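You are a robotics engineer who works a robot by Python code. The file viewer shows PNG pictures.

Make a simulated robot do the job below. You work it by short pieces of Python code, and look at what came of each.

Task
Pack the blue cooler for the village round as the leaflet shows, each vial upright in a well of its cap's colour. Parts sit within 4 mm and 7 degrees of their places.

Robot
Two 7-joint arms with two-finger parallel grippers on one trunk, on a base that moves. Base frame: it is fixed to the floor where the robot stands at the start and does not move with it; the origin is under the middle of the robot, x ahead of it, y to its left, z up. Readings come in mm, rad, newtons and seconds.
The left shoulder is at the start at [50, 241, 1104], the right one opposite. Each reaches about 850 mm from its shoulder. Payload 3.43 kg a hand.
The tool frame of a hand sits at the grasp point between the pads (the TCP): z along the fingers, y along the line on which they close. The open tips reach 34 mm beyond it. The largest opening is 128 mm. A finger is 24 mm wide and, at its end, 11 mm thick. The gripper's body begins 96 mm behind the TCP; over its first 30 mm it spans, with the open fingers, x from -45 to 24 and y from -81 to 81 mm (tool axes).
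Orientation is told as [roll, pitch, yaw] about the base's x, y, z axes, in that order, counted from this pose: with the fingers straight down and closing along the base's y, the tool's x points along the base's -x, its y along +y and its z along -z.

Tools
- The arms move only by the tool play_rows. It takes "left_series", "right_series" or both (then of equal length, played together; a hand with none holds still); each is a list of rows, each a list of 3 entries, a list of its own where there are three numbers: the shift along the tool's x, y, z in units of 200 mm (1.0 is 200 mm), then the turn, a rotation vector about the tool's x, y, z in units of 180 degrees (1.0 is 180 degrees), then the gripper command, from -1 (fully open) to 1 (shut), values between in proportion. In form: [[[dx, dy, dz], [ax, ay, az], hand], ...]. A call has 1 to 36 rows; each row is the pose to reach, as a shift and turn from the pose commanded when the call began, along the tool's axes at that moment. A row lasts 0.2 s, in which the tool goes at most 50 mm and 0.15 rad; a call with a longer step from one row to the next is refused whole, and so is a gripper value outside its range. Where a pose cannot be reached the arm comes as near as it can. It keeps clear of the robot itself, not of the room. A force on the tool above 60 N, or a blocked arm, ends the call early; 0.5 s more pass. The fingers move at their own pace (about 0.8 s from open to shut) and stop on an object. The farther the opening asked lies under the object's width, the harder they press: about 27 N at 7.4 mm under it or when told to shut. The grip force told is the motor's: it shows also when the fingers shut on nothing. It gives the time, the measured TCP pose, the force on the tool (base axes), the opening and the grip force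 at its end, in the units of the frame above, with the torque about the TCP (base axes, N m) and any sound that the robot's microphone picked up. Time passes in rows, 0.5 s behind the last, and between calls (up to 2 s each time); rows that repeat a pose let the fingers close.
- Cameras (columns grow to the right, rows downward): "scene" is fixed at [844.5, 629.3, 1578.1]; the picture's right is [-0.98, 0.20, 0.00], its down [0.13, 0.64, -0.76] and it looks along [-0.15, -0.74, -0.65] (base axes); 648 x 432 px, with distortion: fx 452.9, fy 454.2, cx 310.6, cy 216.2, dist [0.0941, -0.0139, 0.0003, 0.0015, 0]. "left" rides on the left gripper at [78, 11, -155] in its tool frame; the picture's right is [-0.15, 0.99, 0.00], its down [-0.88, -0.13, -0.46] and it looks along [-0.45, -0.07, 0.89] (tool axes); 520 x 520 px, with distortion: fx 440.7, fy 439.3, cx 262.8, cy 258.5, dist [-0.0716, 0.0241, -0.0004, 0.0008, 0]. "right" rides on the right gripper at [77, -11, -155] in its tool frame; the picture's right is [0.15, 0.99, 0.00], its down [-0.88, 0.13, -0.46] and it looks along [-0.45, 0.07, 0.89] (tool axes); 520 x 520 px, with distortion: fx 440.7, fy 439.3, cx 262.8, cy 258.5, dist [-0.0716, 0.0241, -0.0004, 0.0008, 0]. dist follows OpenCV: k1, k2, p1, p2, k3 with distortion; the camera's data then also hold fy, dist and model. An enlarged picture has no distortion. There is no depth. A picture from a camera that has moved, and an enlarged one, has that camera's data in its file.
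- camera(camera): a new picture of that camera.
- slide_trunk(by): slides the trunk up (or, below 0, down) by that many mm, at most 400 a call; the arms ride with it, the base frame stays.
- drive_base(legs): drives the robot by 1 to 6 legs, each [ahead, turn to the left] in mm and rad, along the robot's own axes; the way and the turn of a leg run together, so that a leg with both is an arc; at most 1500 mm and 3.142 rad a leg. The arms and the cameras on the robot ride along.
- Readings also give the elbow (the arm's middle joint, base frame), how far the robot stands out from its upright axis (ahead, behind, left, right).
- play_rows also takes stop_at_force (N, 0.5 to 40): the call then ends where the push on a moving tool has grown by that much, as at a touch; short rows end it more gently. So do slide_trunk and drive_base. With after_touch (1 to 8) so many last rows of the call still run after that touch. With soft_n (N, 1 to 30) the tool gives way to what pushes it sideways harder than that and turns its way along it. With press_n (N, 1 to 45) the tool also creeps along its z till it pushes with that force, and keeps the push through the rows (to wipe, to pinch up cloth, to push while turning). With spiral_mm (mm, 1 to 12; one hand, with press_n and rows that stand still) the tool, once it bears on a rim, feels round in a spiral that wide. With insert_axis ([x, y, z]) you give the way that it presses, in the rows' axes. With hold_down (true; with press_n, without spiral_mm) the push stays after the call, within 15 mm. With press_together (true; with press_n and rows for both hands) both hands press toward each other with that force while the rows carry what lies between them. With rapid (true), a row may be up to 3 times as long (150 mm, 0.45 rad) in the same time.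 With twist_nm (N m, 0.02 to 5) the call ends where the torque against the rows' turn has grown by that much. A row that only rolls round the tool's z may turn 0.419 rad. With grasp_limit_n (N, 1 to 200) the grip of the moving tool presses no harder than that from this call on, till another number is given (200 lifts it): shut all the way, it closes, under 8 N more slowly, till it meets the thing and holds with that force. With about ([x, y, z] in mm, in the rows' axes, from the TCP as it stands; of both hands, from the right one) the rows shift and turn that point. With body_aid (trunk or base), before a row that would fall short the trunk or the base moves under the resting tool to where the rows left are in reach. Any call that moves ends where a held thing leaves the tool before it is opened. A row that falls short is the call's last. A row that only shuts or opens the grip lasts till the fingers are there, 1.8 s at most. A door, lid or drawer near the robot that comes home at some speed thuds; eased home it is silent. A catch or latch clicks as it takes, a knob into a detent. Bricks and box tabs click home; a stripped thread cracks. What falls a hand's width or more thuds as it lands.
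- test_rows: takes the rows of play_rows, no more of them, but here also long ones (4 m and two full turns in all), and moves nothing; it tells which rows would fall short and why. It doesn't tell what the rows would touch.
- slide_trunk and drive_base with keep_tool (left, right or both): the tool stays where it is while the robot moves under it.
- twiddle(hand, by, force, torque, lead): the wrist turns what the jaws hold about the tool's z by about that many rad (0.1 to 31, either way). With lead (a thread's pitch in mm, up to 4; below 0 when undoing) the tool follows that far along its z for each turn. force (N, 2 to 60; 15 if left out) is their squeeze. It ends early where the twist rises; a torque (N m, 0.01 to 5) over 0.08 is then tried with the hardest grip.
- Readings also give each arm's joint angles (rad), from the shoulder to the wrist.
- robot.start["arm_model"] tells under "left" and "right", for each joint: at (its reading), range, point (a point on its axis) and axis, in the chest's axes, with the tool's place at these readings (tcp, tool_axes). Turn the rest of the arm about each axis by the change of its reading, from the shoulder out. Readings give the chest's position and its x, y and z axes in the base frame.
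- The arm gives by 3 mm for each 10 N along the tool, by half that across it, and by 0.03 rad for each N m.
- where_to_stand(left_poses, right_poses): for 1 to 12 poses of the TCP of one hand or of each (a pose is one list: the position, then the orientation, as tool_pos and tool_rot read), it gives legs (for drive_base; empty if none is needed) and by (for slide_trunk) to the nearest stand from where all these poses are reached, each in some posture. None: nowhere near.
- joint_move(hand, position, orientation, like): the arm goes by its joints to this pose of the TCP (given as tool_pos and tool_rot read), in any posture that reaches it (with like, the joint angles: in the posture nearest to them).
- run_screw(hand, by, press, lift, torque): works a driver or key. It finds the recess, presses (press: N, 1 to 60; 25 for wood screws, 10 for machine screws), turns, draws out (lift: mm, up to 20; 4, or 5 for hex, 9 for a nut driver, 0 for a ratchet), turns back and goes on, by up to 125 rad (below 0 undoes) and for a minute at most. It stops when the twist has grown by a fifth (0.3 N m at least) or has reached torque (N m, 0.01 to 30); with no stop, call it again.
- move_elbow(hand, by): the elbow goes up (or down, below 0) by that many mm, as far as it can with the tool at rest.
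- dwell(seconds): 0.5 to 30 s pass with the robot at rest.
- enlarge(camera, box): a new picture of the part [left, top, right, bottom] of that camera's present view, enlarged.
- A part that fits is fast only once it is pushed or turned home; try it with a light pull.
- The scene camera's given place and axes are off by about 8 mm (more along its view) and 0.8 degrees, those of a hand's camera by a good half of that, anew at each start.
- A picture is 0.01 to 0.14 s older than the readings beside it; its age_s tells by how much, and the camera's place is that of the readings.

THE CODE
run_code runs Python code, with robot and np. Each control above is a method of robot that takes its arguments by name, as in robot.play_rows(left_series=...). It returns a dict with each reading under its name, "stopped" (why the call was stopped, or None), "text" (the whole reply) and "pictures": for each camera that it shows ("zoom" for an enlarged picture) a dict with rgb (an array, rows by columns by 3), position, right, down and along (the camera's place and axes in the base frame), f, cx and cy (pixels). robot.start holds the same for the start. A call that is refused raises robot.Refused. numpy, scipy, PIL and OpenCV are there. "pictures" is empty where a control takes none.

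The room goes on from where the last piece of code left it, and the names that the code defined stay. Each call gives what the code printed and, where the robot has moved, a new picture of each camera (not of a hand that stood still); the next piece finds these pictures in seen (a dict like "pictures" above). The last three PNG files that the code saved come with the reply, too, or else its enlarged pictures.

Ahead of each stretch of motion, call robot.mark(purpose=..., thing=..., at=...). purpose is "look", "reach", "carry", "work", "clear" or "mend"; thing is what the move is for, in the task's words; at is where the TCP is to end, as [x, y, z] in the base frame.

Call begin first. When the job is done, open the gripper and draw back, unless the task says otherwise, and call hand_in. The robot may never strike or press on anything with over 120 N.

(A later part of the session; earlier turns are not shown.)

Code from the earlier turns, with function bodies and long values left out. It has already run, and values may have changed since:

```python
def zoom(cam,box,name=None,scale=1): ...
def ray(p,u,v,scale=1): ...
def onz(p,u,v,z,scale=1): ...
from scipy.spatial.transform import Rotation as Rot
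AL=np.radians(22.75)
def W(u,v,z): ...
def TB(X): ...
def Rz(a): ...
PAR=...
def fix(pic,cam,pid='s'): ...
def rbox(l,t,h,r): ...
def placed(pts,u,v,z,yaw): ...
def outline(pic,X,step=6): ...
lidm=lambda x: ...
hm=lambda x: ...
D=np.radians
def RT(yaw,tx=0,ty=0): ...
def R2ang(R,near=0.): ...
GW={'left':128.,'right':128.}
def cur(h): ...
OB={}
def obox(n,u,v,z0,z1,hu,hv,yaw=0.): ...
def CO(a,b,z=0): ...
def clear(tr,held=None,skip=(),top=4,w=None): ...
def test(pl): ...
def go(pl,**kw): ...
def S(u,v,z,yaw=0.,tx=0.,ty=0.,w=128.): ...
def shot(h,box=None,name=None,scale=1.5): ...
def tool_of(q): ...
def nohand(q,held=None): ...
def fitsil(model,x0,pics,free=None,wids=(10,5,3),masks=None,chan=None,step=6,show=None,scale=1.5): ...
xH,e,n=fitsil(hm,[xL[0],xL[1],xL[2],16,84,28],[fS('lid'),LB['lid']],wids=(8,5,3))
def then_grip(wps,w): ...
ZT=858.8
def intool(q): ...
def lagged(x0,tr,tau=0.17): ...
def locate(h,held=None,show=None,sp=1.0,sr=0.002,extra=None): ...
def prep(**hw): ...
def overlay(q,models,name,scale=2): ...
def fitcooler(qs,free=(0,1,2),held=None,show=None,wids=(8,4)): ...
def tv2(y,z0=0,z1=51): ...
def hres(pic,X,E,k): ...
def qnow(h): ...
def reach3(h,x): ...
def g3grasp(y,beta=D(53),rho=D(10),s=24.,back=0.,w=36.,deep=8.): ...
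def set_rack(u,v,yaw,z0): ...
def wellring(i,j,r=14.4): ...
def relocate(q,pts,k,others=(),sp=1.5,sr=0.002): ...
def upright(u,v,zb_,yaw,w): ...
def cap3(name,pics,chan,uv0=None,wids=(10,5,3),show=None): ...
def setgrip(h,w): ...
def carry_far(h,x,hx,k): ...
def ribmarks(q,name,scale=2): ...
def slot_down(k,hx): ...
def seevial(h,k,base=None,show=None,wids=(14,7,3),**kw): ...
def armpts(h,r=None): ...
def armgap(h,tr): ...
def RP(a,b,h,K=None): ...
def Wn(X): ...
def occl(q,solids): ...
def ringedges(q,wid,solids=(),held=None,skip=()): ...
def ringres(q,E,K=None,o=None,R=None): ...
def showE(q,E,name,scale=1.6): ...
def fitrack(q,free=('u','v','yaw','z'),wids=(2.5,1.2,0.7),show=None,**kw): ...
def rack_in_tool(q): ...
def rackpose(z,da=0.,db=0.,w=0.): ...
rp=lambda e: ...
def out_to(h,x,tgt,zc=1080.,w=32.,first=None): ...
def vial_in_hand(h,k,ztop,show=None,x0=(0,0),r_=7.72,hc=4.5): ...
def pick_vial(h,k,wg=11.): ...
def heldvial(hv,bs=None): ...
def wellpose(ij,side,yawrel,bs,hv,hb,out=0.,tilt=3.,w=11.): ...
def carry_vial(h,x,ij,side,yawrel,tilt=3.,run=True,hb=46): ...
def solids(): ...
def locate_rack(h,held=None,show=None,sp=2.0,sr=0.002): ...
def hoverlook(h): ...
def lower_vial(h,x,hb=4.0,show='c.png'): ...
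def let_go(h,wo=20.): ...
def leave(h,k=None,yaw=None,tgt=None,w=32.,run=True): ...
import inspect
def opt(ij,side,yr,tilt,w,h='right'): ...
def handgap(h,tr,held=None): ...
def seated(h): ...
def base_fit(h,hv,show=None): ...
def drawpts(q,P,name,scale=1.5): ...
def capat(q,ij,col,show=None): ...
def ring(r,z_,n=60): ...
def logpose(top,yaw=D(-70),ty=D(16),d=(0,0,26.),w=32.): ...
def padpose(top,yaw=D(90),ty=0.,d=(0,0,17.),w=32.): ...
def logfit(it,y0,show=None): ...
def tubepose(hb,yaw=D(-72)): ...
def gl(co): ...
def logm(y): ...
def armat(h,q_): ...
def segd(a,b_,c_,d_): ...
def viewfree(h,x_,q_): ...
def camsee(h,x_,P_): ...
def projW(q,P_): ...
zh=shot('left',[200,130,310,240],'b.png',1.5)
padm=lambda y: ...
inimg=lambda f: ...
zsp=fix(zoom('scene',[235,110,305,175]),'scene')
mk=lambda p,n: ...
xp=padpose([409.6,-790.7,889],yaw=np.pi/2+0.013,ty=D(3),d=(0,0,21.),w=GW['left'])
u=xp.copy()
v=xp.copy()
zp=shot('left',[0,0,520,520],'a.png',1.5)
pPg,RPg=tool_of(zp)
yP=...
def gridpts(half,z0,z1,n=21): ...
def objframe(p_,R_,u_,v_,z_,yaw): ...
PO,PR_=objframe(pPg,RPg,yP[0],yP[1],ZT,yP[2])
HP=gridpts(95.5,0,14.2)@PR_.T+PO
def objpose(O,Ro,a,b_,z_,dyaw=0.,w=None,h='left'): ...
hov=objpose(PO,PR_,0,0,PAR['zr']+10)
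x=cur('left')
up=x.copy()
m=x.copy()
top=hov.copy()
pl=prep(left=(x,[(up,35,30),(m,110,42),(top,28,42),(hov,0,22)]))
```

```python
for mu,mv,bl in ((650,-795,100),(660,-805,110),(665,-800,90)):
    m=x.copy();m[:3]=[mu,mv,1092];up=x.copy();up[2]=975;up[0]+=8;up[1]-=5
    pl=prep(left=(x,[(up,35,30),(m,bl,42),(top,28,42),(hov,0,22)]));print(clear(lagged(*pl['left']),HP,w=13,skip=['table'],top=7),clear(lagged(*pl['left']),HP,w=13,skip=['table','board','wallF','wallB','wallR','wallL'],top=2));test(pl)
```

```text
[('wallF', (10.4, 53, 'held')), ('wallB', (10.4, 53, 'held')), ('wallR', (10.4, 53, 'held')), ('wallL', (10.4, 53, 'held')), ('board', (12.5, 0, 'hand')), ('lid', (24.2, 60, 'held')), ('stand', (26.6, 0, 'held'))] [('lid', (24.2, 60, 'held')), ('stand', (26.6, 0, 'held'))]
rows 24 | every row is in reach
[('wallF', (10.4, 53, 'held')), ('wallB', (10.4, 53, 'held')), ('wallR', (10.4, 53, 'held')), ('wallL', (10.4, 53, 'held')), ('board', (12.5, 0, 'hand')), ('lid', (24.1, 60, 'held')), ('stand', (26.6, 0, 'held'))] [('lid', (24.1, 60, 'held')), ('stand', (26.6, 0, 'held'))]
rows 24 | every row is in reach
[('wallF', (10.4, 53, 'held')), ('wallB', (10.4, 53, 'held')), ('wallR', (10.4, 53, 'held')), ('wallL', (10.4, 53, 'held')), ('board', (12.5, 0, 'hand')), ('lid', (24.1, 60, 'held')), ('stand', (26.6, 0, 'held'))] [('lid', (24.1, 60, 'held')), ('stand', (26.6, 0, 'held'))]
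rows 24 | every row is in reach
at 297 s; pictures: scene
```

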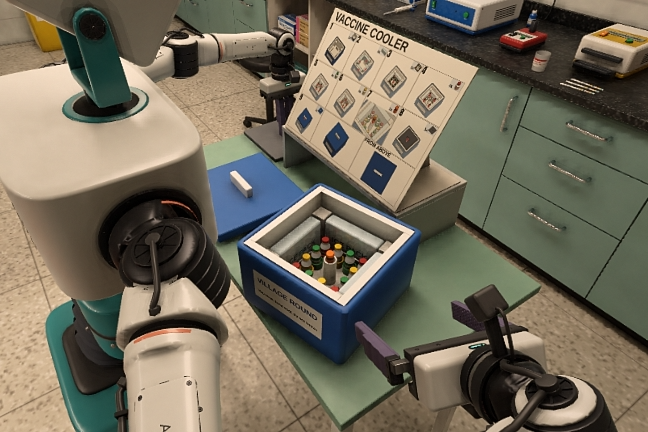

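```python
hov=objpose(PO,PR_,0,0,PAR['zr']+14);top=hov.copy();top[2]=1098
m=x.copy();m[:3]=[655,-800,1092];up=x.copy();up[2]=975;up[0]+=8;up[1]-=5
pl=prep(left=(x,[(up,35,30),(m,100,42),(top,28,42),(hov,0,22)]));c=clear(lagged(*pl['left']),HP,w=13,skip=['table'],top=7);print(c,[clear([t_],HP,w=13,skip=['table'],top=1)[0] for t_ in pl['left'][1]][4:16]);assert c[0][1][0]>10
robot.mark(purpose='carry',thing='dark grey pad',at=W(*objpose(PO,PR_,0,0,PAR['zp'])[:3]).tolist())
r=go(pl)
```

```text
[('board', (12.5, 0, 'hand')), ('wallF', (14.3, 53, 'held')), ('wallB', (14.3, 53, 'held')), ('wallR', (14.3, 53, 'held')), ('wallL', (14.3, 53, 'held')), ('lid', (24.2, 60, 'held')), ('stand', (26.6, 0, 'held'))] [('board', (33.2, 0, 'held')), ('board', (33.1, 0, 'held')), ('board', (34.0, 0, 'held')), ('board', (39.9, 0, 'held')), ('stand', (60.6, 0, 'held')), ('stand', (76.8, 0, 'held')), ('stand', (80.6, 0, 'held')), ('stand', (79.8, 0, 'held')), ('stand', (79.1, 0, 'held')), ('stand', (78.5, 0, 'held')), ('wallB', (70.5, 0, 'held')), ('wallB', (40.9, 0, 'held'))]
stopped: None ['time: 302.6', "left joints allow a turn about the tool's z of: [3.316, -2.967]", 'stops so far: 1, the hardest at 63 N']
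left at [ 650.806 -235.386 1075.6    107.002    0.       3.037] err [ 1.557 -2.505  0.541 -0.372  0.111  0.263] F [-0.092  0.039 -0.3  ] M [-0.028  0.012  0.   ] w 13.0 21.5 q [1.843, -0.058, -1.55, 1.566, -1.318, 1.525, 0.34]
at 303 s; pictures: scene, left
```

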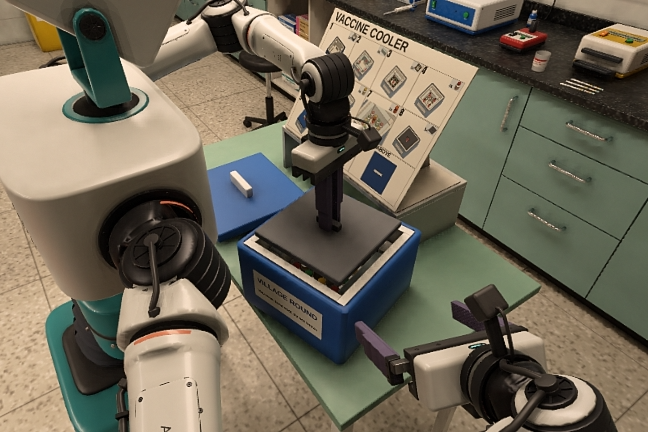

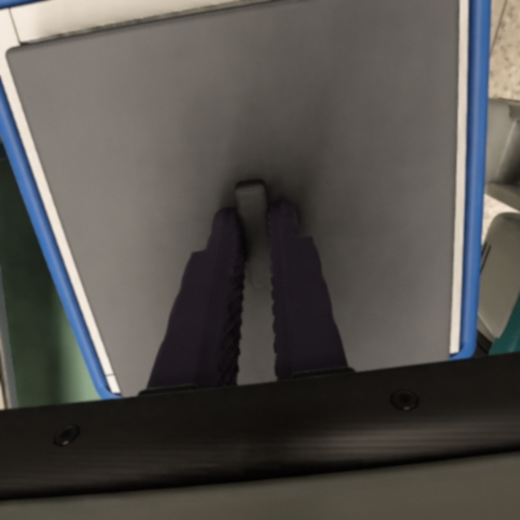

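```python
x,q=locate('left',HP,show='a.png',sp=2)
it=intool(shot('left',[0,0,520,520]))
padt=lambda y:(padm(y)-pPg)@RPg
zq=shot('left',[0,0,520,520]);y2,e,n=fitsil(padt,yP,[it],free=[0,1,2,3],wids=(3,2),masks=[inimg(nohand(zq))]);print('in hand now',y2,yP,e,n)
def objnow(x,O,Ro):
    Rw=RT(*x[3:6]);Pw=x[:3]+TB(Rw@O);Rr=Rz(AL+PAR['cyaw']).T@Rw@Ro;d=Pw[:2]-CO(0,0,0)[:2];cy,sy=np.cos(PAR['cyaw']),np.sin(PAR['cyaw'])
    return np.r_[d[0]*cy+d[1]*sy,-d[0]*sy+d[1]*cy,Pw[2]-PAR['zr'],np.degrees(Rot.from_matrix(Rr).as_rotvec())]
print('pad in cooler frame',objnow(x,PO,PR_))
def boxat(y,size,th,r_=2.): # y: a,b,height over rim of the underside, rx,ry,rz (deg)
    return (rbox(size,size,th,r_)+[0,0,th/2])@(Rz(AL+PAR['cyaw'])@Rot.from_rotvec(np.radians(y[3:6])).as_matrix()).T+W(*CO(y[0],y[1],PAR['zr']+y[2]))
zs=fix(zoom('scene',[235,165,425,325]),'scene');xr,qr=locate('right',None,sp=3)
y0=objnow(x,PO,PR_);overlay(zs,[boxat(y0,190.5,14.2)],'b.png',2);overlay(qr,[boxat(y0,190.5,14.2)],'c.png',2)
```

```text
locate left lines 0 rms nan shift [-0. -0. -0.] [0. 0. 0.] -> [ 651.2 -234.9 1075.6]
in hand now [ 408.678 -791.751    0.014  190.761  873.   ] [ 408.653 -791.994    0.014  191.103  873.   ] 0.04244375237411191 147
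pad in cooler frame [ 1.244 -2.154 14.553  0.364  0.074 -0.373]
locate right lines 4 rms 0.44 shift [-0.9  1.7 -2.5] [-0.04  0.01 -0.02] -> [ 707.    39.6 1094.2]
at 303 s; pictures: a.png, b.png, c.png
```

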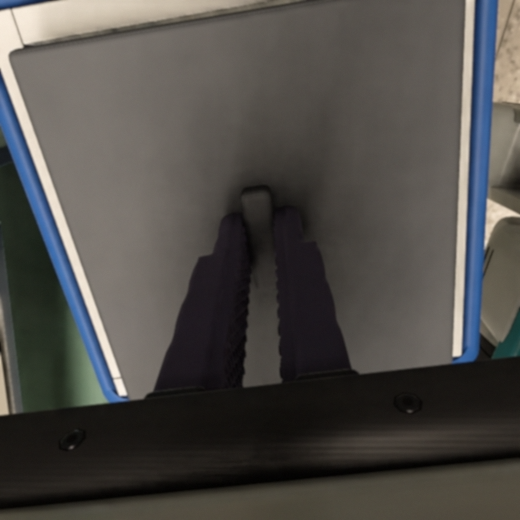

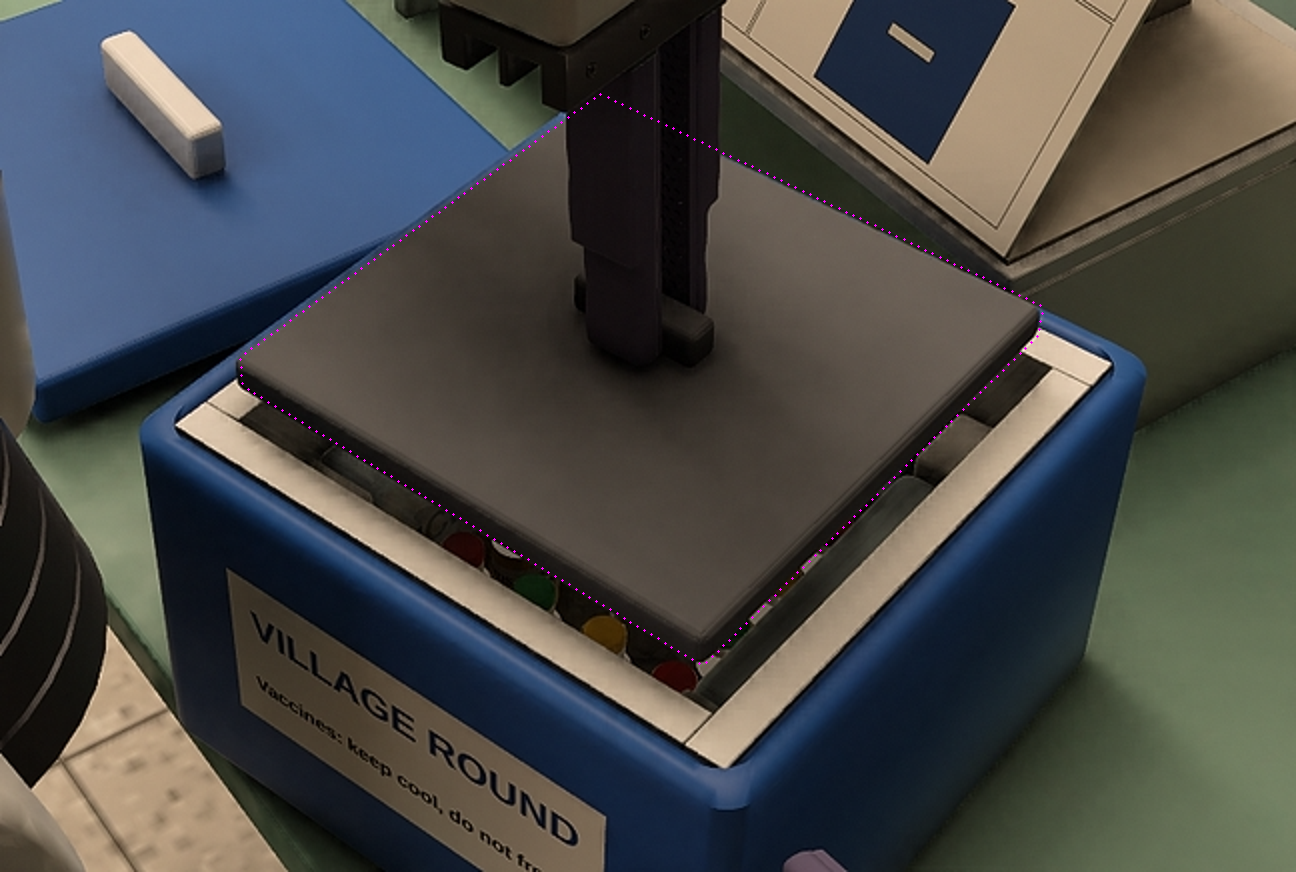

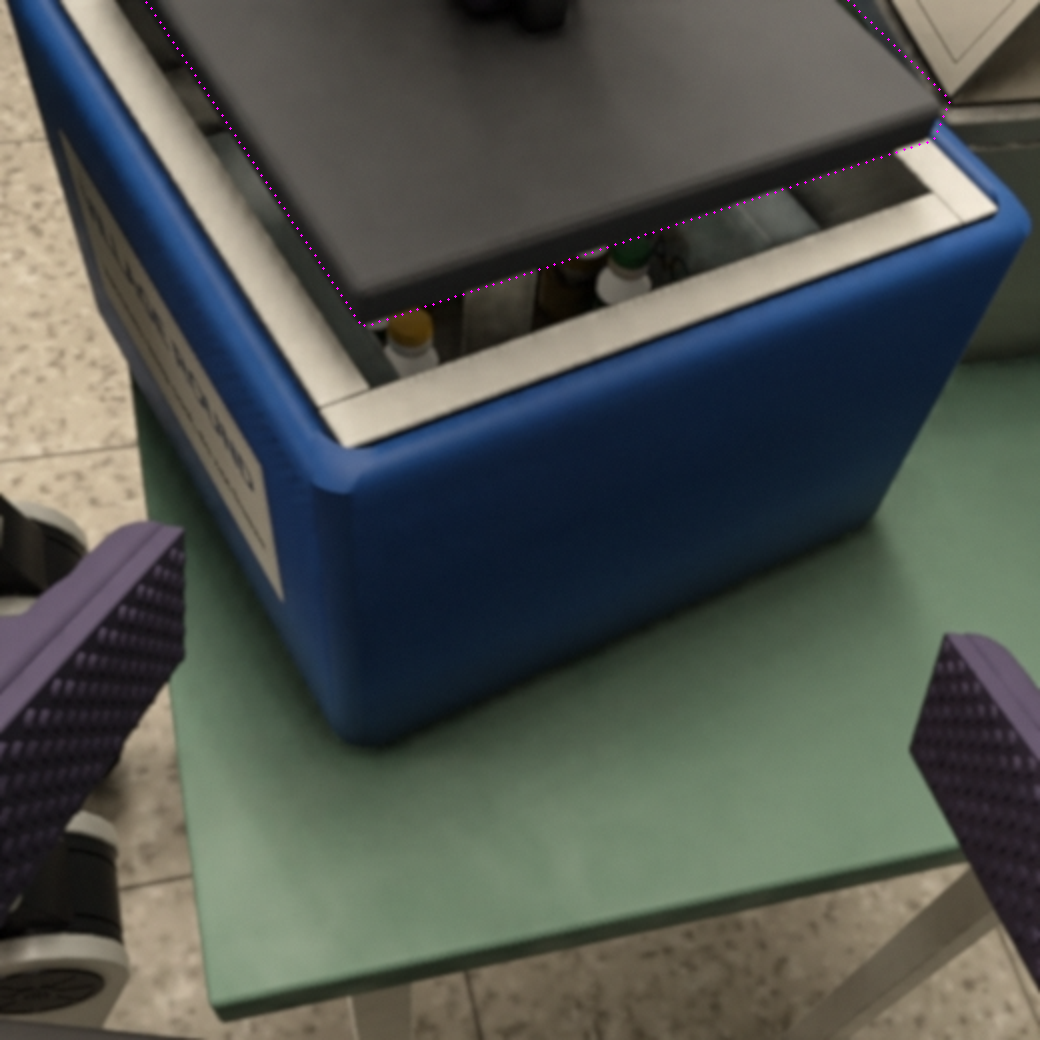

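```python
mks=lambda p,n:((p[:,0]<275)|(p[:,0]>365)|(p[:,1]>200))&(p.min(1)>5)
mkr=lambda p,n:(p.min(1)>5)
f_=lambda y:boxat(y[:6],y[6],y[7])
for pics_,mk_,fr in (([zs],[mks],[0,1,2,5]),([zs,qr],[mks,mkr],[0,1,2,5,6,7]),([zs,qr],[mks,mkr],[0,1,2,3,4,5,6,7])):
    y_,e,n=fitsil(f_,np.r_[y0,189.5,14.2],pics_,free=fr,wids=(4,3,2),masks=mk_,step=4,show='a.png',scale=1.3);print(y_,e,n)
```

```text
[  4.085  -1.336  16.568   0.364   0.074  -0.353 189.5    14.2  ] 0.2688342711513485 205
[  1.942  -2.95   15.01    0.364   0.074  -0.306 191.474  12.709] 0.1337583521665806 323
[  2.481  -2.573  15.166   0.301  -0.063  -0.201 190.856  13.41 ] 0.112734576656635 317
at 303 s; pictures: a.png
```

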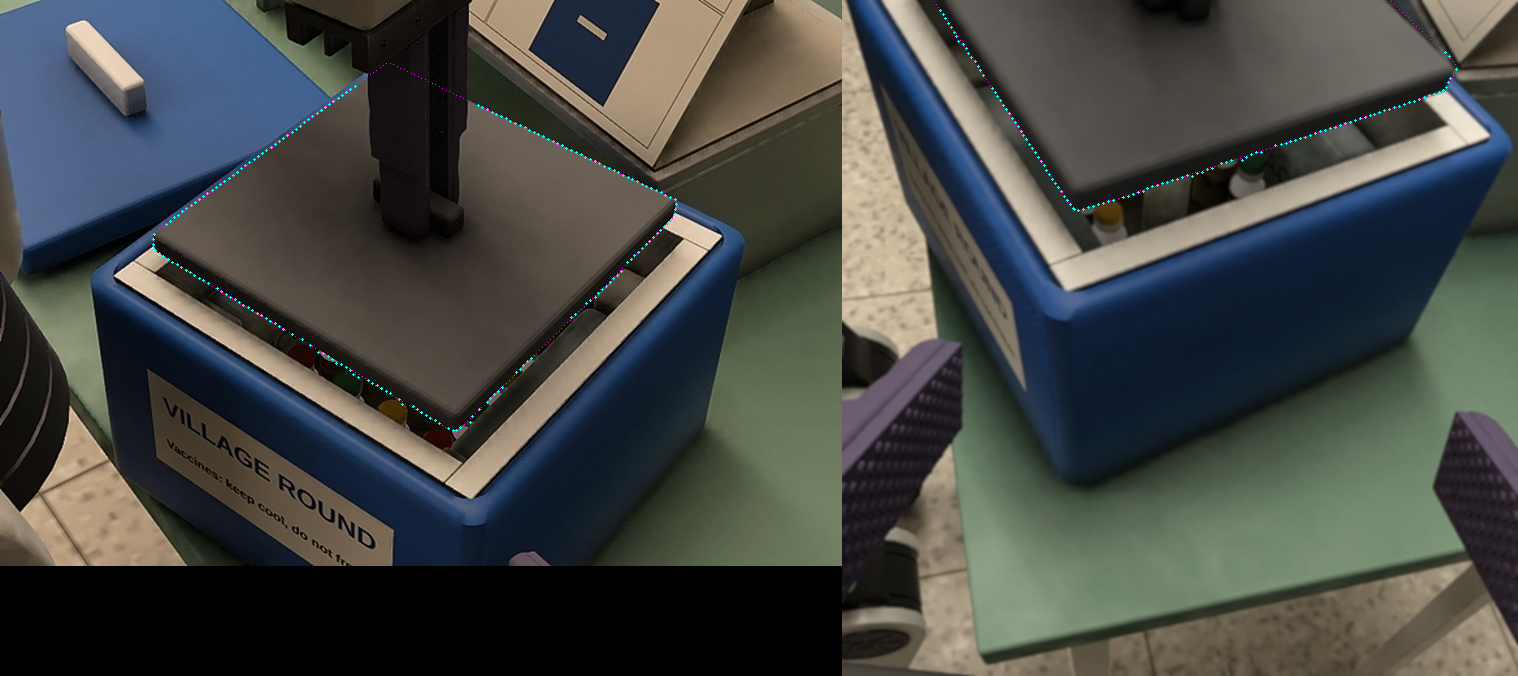

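```python
HPs=gridpts(90,0,14.2)@PR_.T+PO
x,q=locate('left',HPs,show='a.png',sp=3);print(objnow(x,PO,PR_))
```

```text
locate left lines 3 rms 0.08 shift [ 1.1 -0.1 -1. ] [ 0.03 -0.   -0.  ] -> [ 652.3 -234.9 1074.6]
[ 2.276 -2.554 13.59   0.363  0.07  -0.341]
at 303 s; pictures: a.png
```

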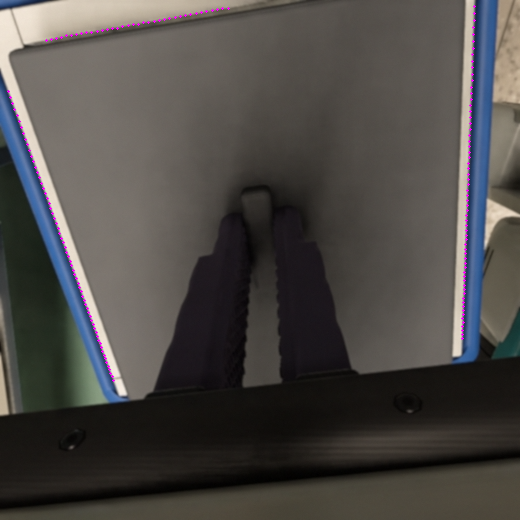

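```python
zr_=PAR['zr']
pl=prep(left=(x,[(objpose(PO,PR_,0,0,zr_+6),3,6),(objpose(PO,PR_,0,0,zr_-4),2,6),(objpose(PO,PR_,0,0,PAR['zp']-1),0,6)]));test(pl)
r=go(pl,stop_at_force=4)
x,q=locate('left',None,show='a.png',sp=3);print(objnow(x,PO,PR_))
```

```text
rows 10 | every row is in reach
stopped: stopped in row 10 (left hand): the force on the tool changed by as much as was asked; the commanded pose now lies on the row's line, as far along as the tool got ['time: 305.8', "left joints allow a turn about the tool's z of: [3.316, -2.793]", 'stops so far: 1, the hardest at 63 N', "stopped in row 10 (left hand): the force on the tool changed by as much as was asked; the commanded pose now lies on the row's line, as far along as the tool got"]
left at [ 650.181 -232.739 1023.3    107.404    0.057    2.75 ] err [ 0.932  0.142  3.369  0.031  0.168 -0.024] F [-0.039 -0.092  0.6  ] M [-0.11 -0.03  0.  ] w 13.0 20.8 q [1.765, -0.075, -1.635, 1.576, -1.395, 1.449, 0.361]
locate left lines 5 rms 0.77 shift [ 0.1  0.1 -0.5] [ 0.08 -0.01  0.01] -> [ 650.  -232.  1022.5]
[  0.861   0.606 -38.534  -0.022   0.102   0.132]
at 306 s; pictures: scene, left, a.png
```

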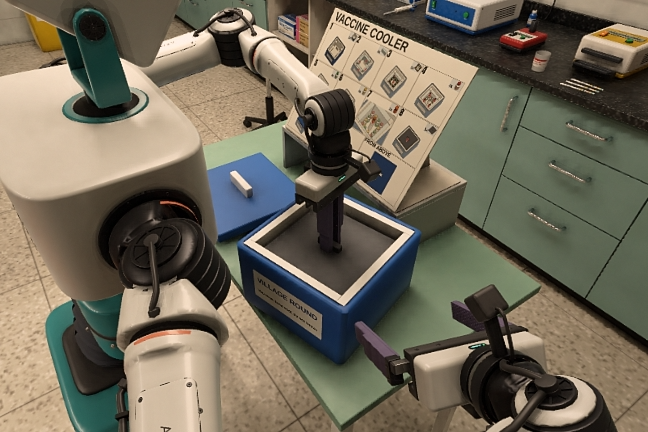

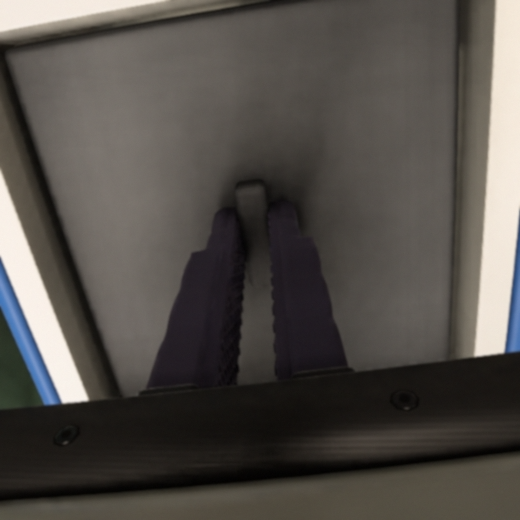

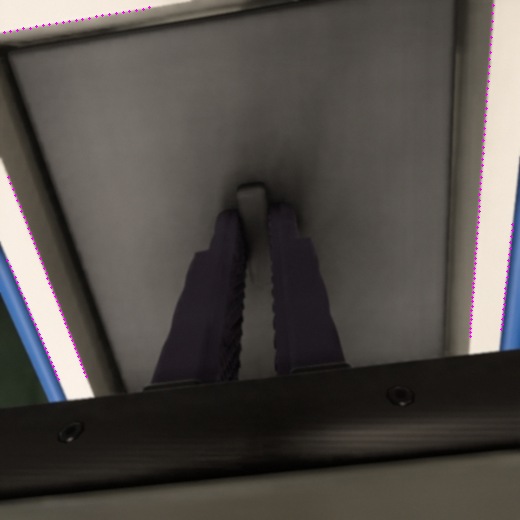

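```python
hl=S(655.3,-602.0,985,np.pi/2+0.01,0,0,44)
robot.mark(purpose='clear',thing='dark grey pad',at=W(x[0],x[1],1080).tolist())
r=setgrip('left',30.);assert abs(r['left_grip_width']-30)<2 and np.linalg.norm(r['left_contact_force'])<3.5
c=CO(0,0,0);obox('padin',c[0],c[1],969,984,95.5,95.5,PAR['cyaw'])
x=cur('left');pl=out_to('left',x,hl,zc=1080.,w=44.);c=clear(lagged(*pl['left']),top=5);print(c);test(pl)
assert all(v[0]>10 for n_,v in c if n_!='padin')
robot.mark(purpose='reach',thing='blue lid',at=W(655.3,-602,929).tolist())
r=go(pl)
zs=fix(zoom('scene',[235,165,425,325],'a.png',1.8),'scene')
```

```text
grip 306.4 None 30.1 0.0 F [ 0.03  -0.446  0.   ] []
[('padin', (4.4, 0, 'hand')), ('lidh', (34.7, 33, 'hand')), ('wallL', (35.4, 45, 'hand')), ('tube', (38.6, 0, 'hand')), ('inF', (44.3, 34, 'hand'))]
rows 14 | every row is in reach
stopped: None ['time: 309.5', "left joints allow a turn about the tool's z of: [2.443, -3.491]", 'stops so far: 1, the hardest at 63 N']
left at [ 653.801 -602.94   984.      90.5      0.      -0.229] err [-1.499 -0.94  -1.    -0.073  0.    -0.229] F [-0.116 -0.277 -0.1  ] M [ 0.007 -0.035 -0.03 ] w 44.2 0.0 q [1.597, 1.138, -1.611, 2.227, -1.574, 1.553, -0.483]
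at 309 s; pictures: scene, left, a.png
```

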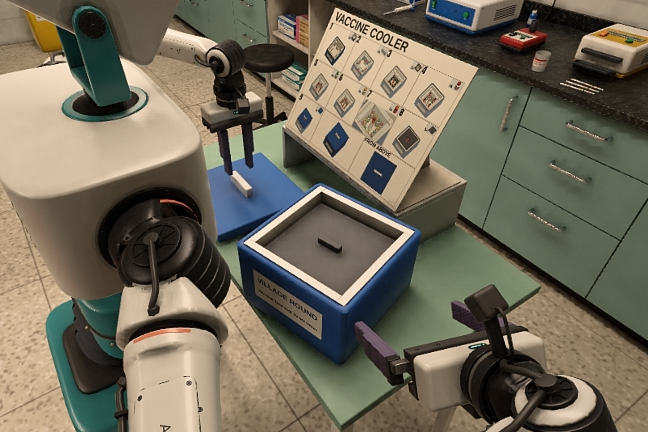

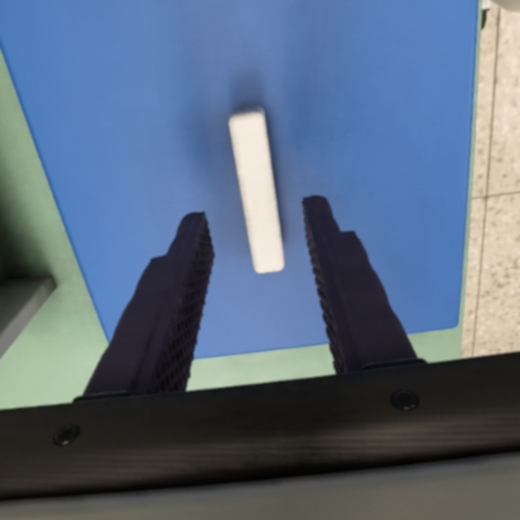

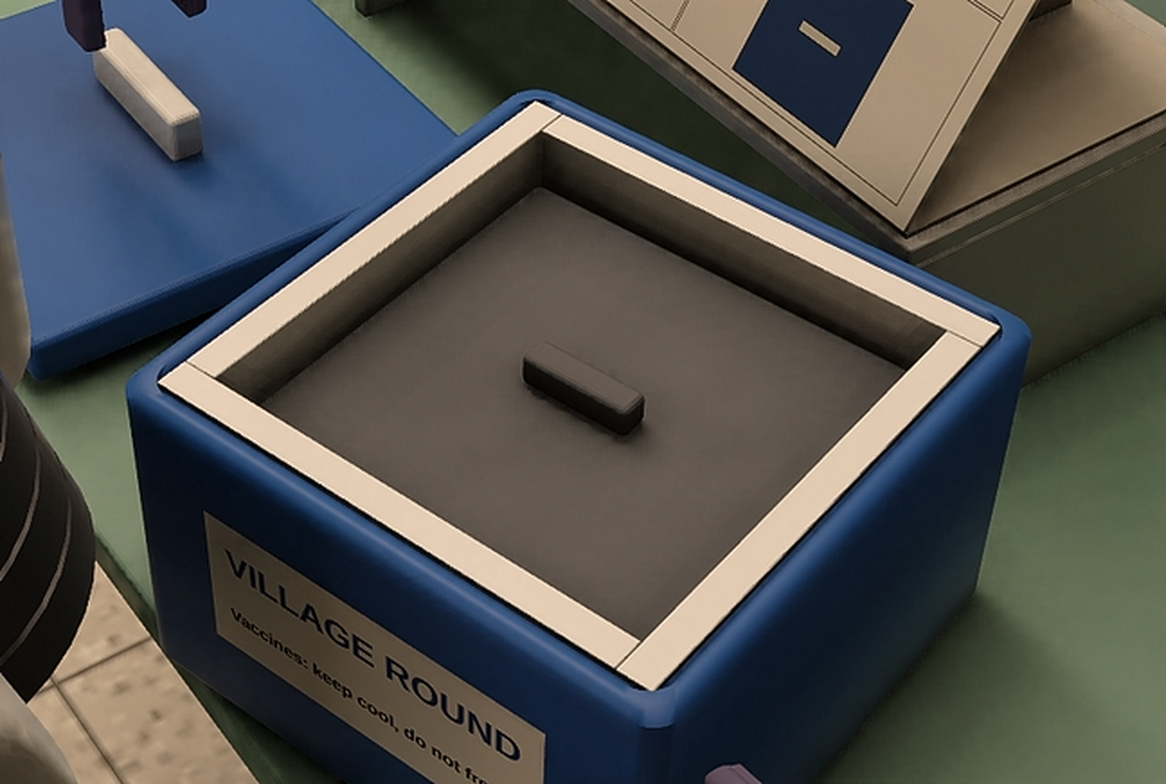

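```python
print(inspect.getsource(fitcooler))
zs2=fix(zoom('scene',[290,200,370,280]),'scene')
hb_=lambda y:placed(rbox(13.5,47.5,16,2.),*CO(y[0],y[1],0)[:2],y[2]-8,PAR['cyaw']+y[3])
y_,e,n=fitsil(hb_,[0,0,999,0],[zs2],free=[0,1,3],wids=(8,5,3),step=3,show='c.png');print('pad handle',y_,e,n)
x=cur('left');zl=shot('left',[0,0,520,520]);zh=shot('left',[170,100,350,280])
for ztop_ in (889.5,891.4,893):
    yL,e,n=fitsil(lidm,[656,-601,0.008,249,23,ztop_],[zl],free=[0,1,2,3],wids=(8,5,3),masks=[inimg(nohand(zl))],chan=lambda im:im[...,0]*.5+im[...,1]*.5-im[...,2],show='a.png');print(yL,e,n)
yH,e,n=fitsil(hm,xH,[zh],free=[0,1,2,3,4],wids=(10,5,3),chan=lambda im:im[...,0],show='b.png');print(yH,e,n)
```

```text
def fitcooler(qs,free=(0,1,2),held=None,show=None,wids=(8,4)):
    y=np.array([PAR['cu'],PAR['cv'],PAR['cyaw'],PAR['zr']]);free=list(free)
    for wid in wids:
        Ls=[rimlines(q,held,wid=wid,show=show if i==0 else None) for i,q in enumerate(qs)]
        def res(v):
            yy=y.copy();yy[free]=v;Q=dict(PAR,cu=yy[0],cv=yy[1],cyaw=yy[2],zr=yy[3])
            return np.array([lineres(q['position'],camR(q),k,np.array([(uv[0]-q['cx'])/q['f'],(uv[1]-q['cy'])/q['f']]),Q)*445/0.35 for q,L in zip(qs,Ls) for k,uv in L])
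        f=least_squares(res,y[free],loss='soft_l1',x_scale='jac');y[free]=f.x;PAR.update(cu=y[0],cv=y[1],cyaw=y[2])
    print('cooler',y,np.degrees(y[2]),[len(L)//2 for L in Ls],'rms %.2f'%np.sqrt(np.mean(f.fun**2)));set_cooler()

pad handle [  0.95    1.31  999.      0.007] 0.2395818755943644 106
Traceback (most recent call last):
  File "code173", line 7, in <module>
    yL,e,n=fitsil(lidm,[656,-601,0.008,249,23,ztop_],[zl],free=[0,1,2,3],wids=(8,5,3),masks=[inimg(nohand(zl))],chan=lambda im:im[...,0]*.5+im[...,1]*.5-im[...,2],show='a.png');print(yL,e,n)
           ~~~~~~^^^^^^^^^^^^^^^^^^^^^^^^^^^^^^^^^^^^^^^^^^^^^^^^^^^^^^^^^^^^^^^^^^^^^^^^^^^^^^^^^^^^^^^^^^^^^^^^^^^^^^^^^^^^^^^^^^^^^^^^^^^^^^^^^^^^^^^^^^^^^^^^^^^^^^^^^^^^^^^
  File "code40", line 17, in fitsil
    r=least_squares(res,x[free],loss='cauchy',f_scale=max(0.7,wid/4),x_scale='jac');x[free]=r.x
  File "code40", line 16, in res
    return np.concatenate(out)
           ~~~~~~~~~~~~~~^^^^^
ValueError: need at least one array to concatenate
at 309 s; pictures: c.png
```

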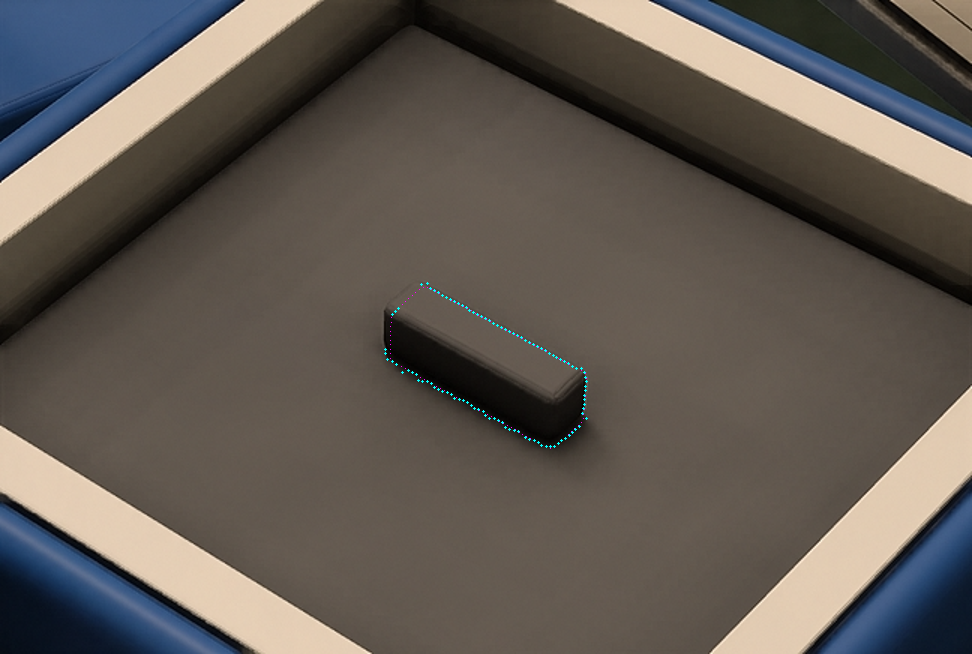

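```python
p_,n_=outline(zl,lidm([656,-601,0.008,249,23,891.4]),6);print(len(p_),p_[::15])
overlay(zl,[lidm([656,-601,0.008,249,23,891.4]),hm(xH)],'a.png',1.5)
```

```text
279 [[485.128 -95.641]
 [478.516  -5.884]
 [471.905  83.872]
 [465.293 173.629]
 [458.682 263.386]
 [426.861 330.183]
 [337.472 340.652]
 [248.083 351.12 ]
 [158.694 361.589]
 [104.913 312.117]
 [ 73.058 227.943]
 [ 41.203 143.769]
 [  9.348  59.595]
 [ -3.005 -15.911]
 [ 85.594 -31.728]
 [174.193 -47.545]
 [262.792 -63.362]
 [351.391 -79.179]
 [439.991 -94.996]]
at 309 s; pictures: a.png
```

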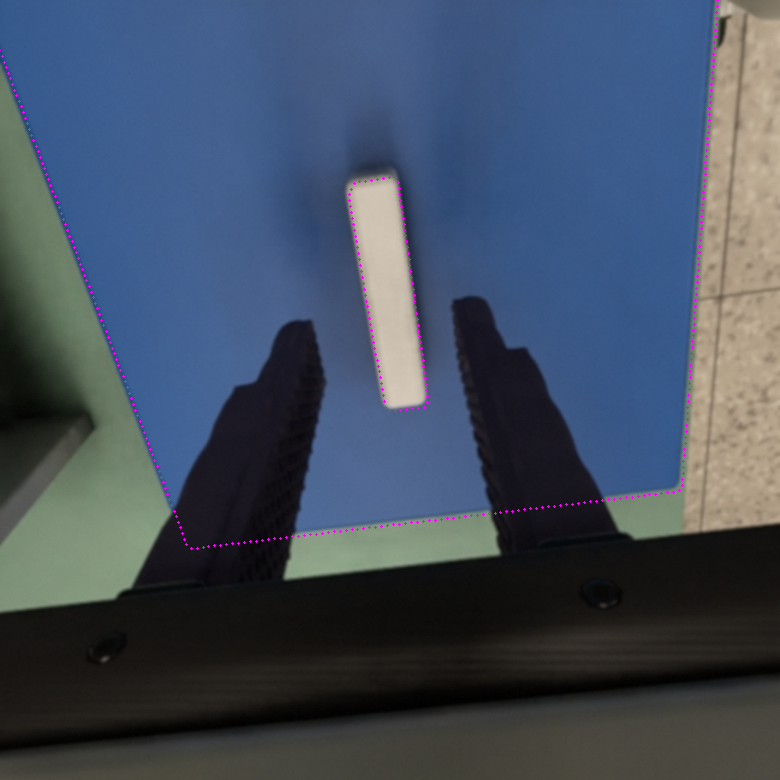

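```python
CHb=lambda im:im[...,2]-im[...,0]*.5-im[...,1]*.5
for ztop_ in (889.5,893,891.4):
    yL,e,n=fitsil(lidm,[656,-601,0.008,249,23,ztop_],[zl],free=[0,1,2,3],wids=(8,5,3),masks=[inimg(nohand(zl))],chan=CHb,show='a.png');print(yL,e,n)
yH,e,n=fitsil(hm,xH,[zh],free=[0,1,2,3,4],wids=(10,5,3),chan=lambda im:im[...,0],show='b.png');print(yH,e,n)
zoom('scene',[200,200,290,260],'c.png',1.5)
```

```text
[ 654.605 -599.416    0.006  251.06    23.     889.5  ] 0.016359692553228555 124
[ 654.777 -598.303    0.006  247.609   23.     893.   ] 0.009430960923419995 124
[ 654.696 -598.77     0.006  249.195   23.     891.4  ] 0.01815078967309436 124
[ 654.959 -601.419    0.006   18.027   87.032   26.265] 0.04265433914122241 173
at 309 s; pictures: a.png, b.png, c.png
```

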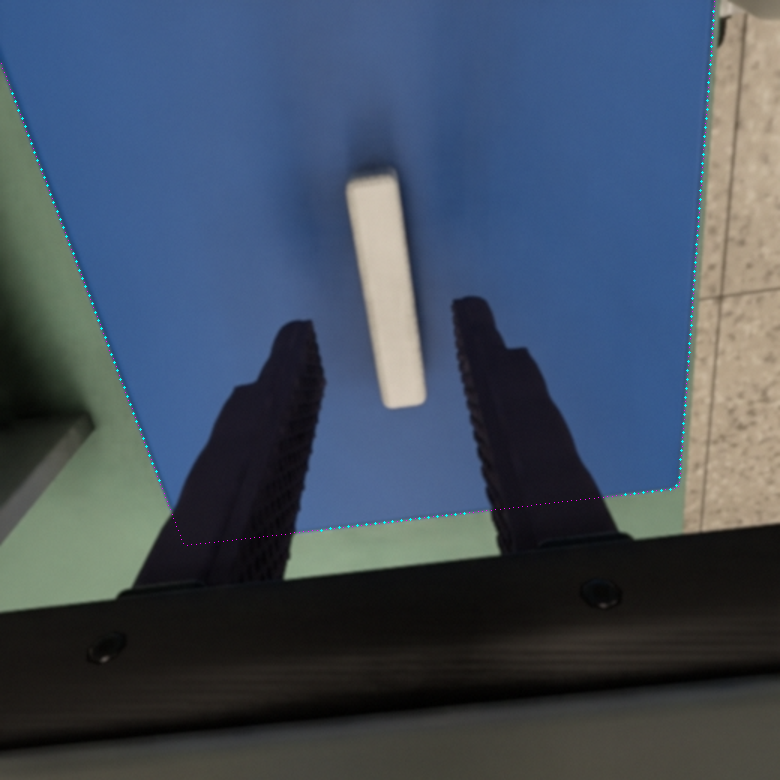

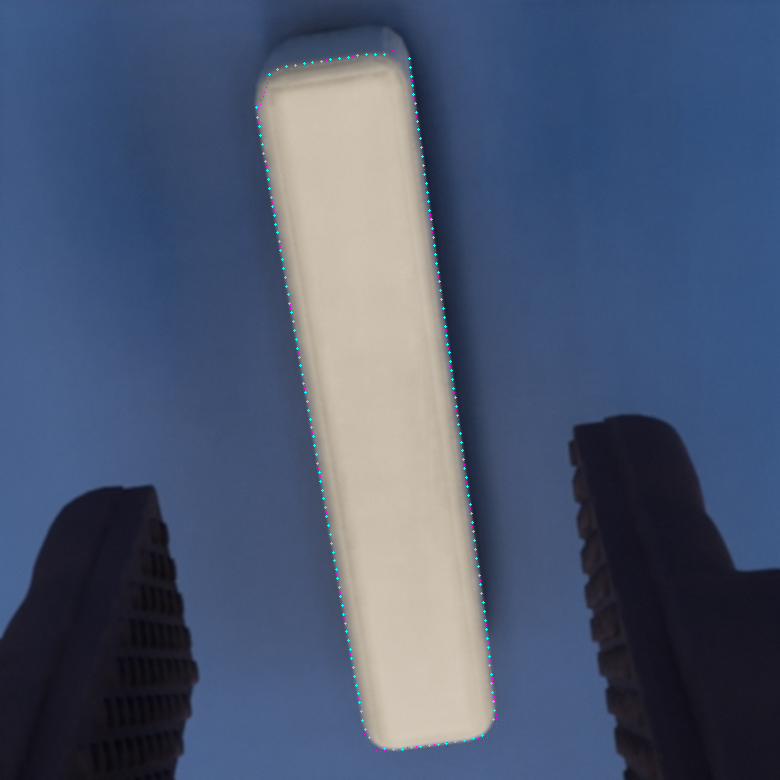

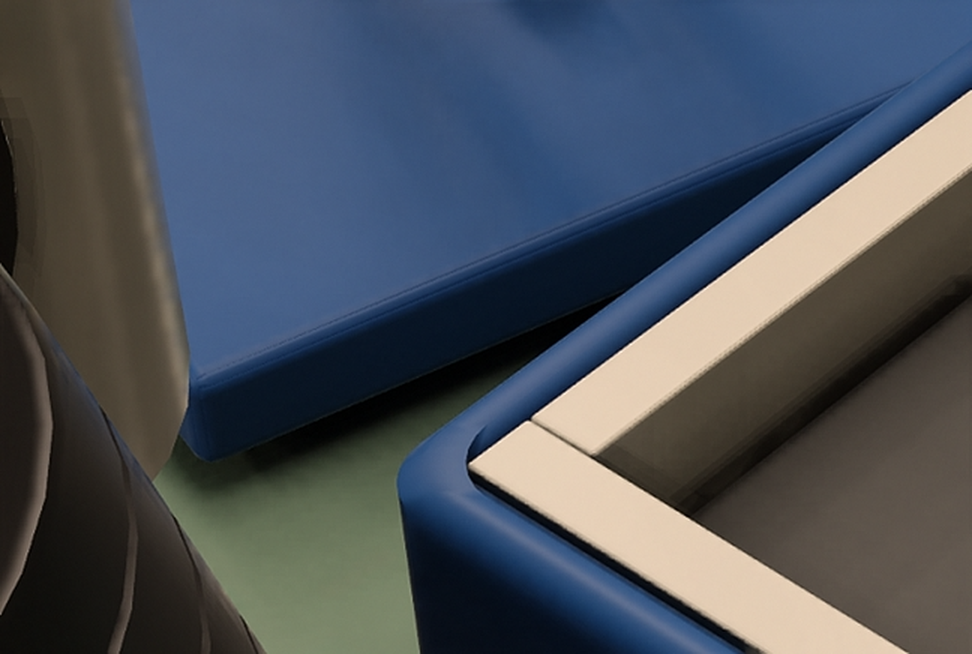

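```python
sp_=fix(zoom('scene',[100,100,280,280]),'scene')
for uv in ((207,160),(215,235)):
    o,d=ray(sp_,(uv[0]-100)*sp_['rgb'].shape[1]/180,(uv[1]-100)*sp_['rgb'].shape[0]/180);o,d=TB(o),TB(d)
    print([(o+d*(vv-o[1])/d[1]).round(0).tolist() for vv in (-180,-200,-230)])
x=cur('left');xl=S(654.8,-599.0,891.4+3+34,np.pi/2+0.006,0,0,GW['left']);u=xl.copy();u[2]+=26;v=xl.copy();v[2]+=6
pl=prep(left=(x,then_grip([(u,12,25),(v,0,22),(xl,0,6)],0.)));print(clear(lagged(*pl['left']),skip=['lidh']));test(pl)
robot.mark(purpose='reach',thing='blue lid',at=W(*xl[:3]).tolist())
r=go(pl);x=cur('left');zl=shot('left',[0,0,520,520])
```

```text
[[863.0, -180.0, 1285.0], [856.0, -200.0, 1271.0], [845.0, -230.0, 1250.0]]
[[863.0, -180.0, 1164.0], [855.0, -200.0, 1145.0], [844.0, -230.0, 1116.0]]
[('lid', (4.4, 17, 'hand')), ('table', (36.4, 17, 'hand')), ('stand', (86.9, 10, 'hand')), ('board', (94.1, 17, 'hand'))]
rows 6 | every row is in reach
stopped: None ['time: 311.6', "left joints allow a turn about the tool's z of: [2.443, -3.491]", 'stops so far: 1, the hardest at 63 N']
left at [ 656.357 -598.915  930.5     90.558   -0.172    0.057] err [ 1.557  0.085  2.1    0.214 -0.172  0.057] F [0.985 0.021 0.1  ] M [-0.039 -0.016  0.   ] w 17.6 26.9 q [1.529, 1.115, -1.726, 2.21, -1.698, 1.429, -0.468]
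at 312 s; pictures: scene, left, 741_zoom.png, 746_zoom.png
```

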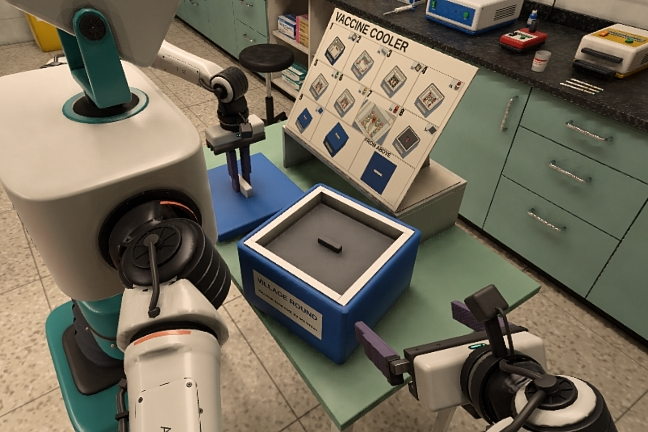

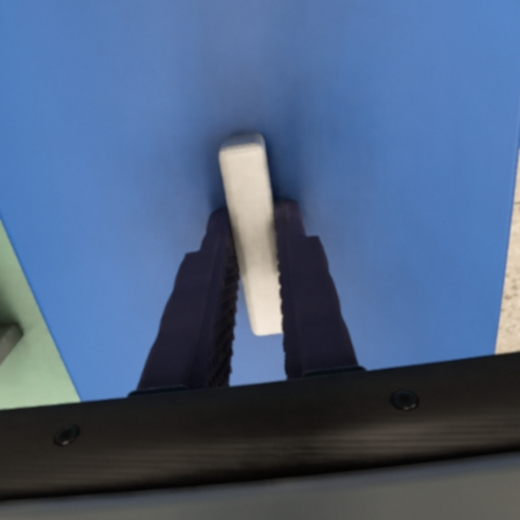

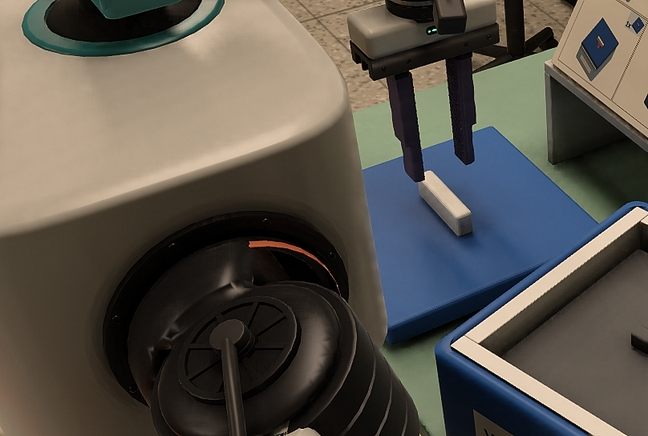

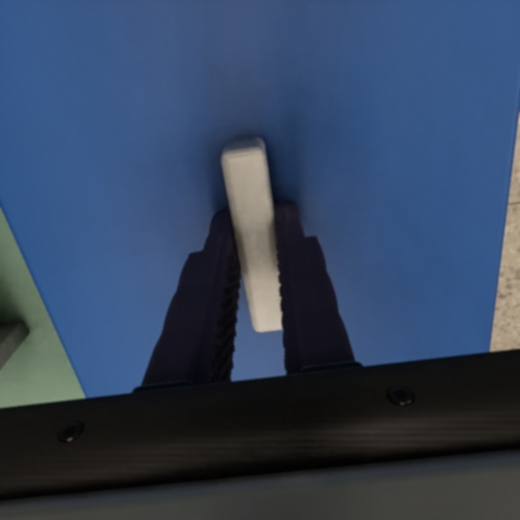

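```python
pLd,RLd=tool_of(zl)
y2,e,n=fitsil(lidm,[655.5,-599,0.006,249.2,23,891.4],[zl],free=[0,2,5],wids=(8,5,3),masks=[inimg(nohand(zl))],chan=CHb);print(y2,e,n)
LO,LR=objframe(pLd,RLd,y2[0],-598.9,y2[5]-32.6,y2[2]);print(LO)   # origin: middle of the plug's underside
HLid=np.vstack([gridpts(124.6,9,32.6),gridpts(97,0,9)])@LR.T+LO
for k_ in ('lid','lidh'): OB.pop(k_,None)
hov=objpose(LO,LR,0,0,PAR['zr']+14);print(hov,np.degrees(hov[3:6]))
x=cur('left');up=x.copy();up[2]=1118;up[1]+=10;top=hov.copy();top[2]=1120
pl=prep(left=(x,[(up,50,36),(top,26,40),(hov,0,20)]));print(clear(lagged(*pl['left']),HLid,w=17.6,skip=['table'],top=7),armgap('left',pl['left'][1]),handgap('left',pl['left'][1],HLid));test(pl)
print([clear([t_],HLid,w=17.6,skip=['table'],top=1)[0] for t_ in pl['left'][1]])
print(max((TB(HLid@RT(*t_[3:6]).T)+t_[:3])[:,0].max() for t_ in pl['left'][1]))
```

```text
[ 655.986 -599.       0.005  249.2     23.     891.454] 0.029338862424040713 59
[ 0.107 -0.558 70.614]
[ 649.354 -232.684 1093.853    1.875   -0.003    0.002    0.   ] [107.458  -0.166   0.096]
[('wallF', (14.1, 39, 'held')), ('wallB', (14.1, 39, 'held')), ('wallR', (14.1, 39, 'held')), ('wallL', (14.1, 39, 'held')), ('stand', (33.2, 50, 'held')), ('padin', (39.2, 34, 'held')), ('board', (41.9, 49, 'held'))] 167 72
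rows 17 | every row is in reach
[('stand', (33.3, 0, 'held')), ('stand', (33.3, 0, 'held')), ('stand', (33.3, 0, 'held')), ('stand', (33.3, 0, 'held')), ('stand', (39.6, 0, 'held')), ('board', (63.5, 0, 'held')), ('wallB', (63.0, 0, 'held')), ('wallB', (48.1, 0, 'held')), ('wallB', (38.8, 0, 'held')), ('wallB', (39.0, 0, 'held')), ('wallB', (39.2, 0, 'held')), ('wallB', (39.4, 0, 'held')), ('wallB', (39.7, 0, 'held')), ('wallB', (39.9, 0, 'held')), ('wallB', (38.8, 0, 'held')), ('wallF', (22.4, 0, 'held')), ('wallF', (14.1, 0, 'held'))]
804.8287647072226
at 312 s; pictures: scene
```

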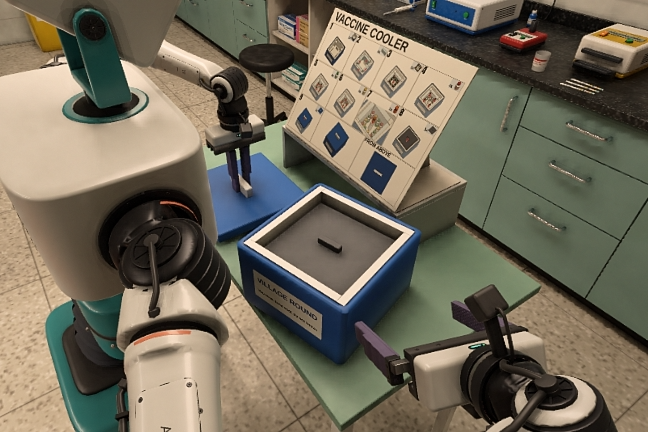

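```python
robot.mark(purpose='carry',thing='blue lid',at=W(*objpose(LO,LR,0,0,PAR['zr']-9.6)[:3]).tolist())
r=go(pl)
x=cur('left');y0=objnow(x,LO,LR);print(y0)
zs=fix(zoom('scene',[230,150,430,320]),'scene');xr,qr=locate('right',None,sp=3,show='c.png')
def lidat(y,size=249.2,th=23.,pg=9.6): 
    return (rbox(size,size,th,3.)+[0,0,pg+th/2])@(Rz(AL+PAR['cyaw'])@Rot.from_rotvec(np.radians(y[3:6])).as_matrix()).T+W(*CO(y[0],y[1],PAR['zr']+y[2]))
overlay(zs,[lidat(y0)],'a.png',2);overlay(qr,[lidat(y0)],'b.png',2)
```

```text
stopped: None ['time: 315.4', "left joints allow a turn about the tool's z of: [3.316, -2.967]", 'stops so far: 1, the hardest at 63 N']
left at [ 649.25  -232.891 1096.9    107.403   -0.057    0.229] err [-0.104 -0.207  3.047 -0.055  0.109  0.133] F [ 0.184 -0.077 -3.8  ] M [ 0.001 -0.022 -0.01 ] w 17.6 26.8 q [1.908, -0.101, -1.56, 1.475, -1.234, 1.573, 0.298]
[ 0.221 -0.059 16.828  0.223  0.021 -0.064]
locate right lines 3 rms 3.35 shift [-3.9  3.9  2.1] [-0.03  0.01  0.03] -> [ 703.9   42.  1098.7]
at 315 s; pictures: scene, left, c.png, a.png, b.png
```

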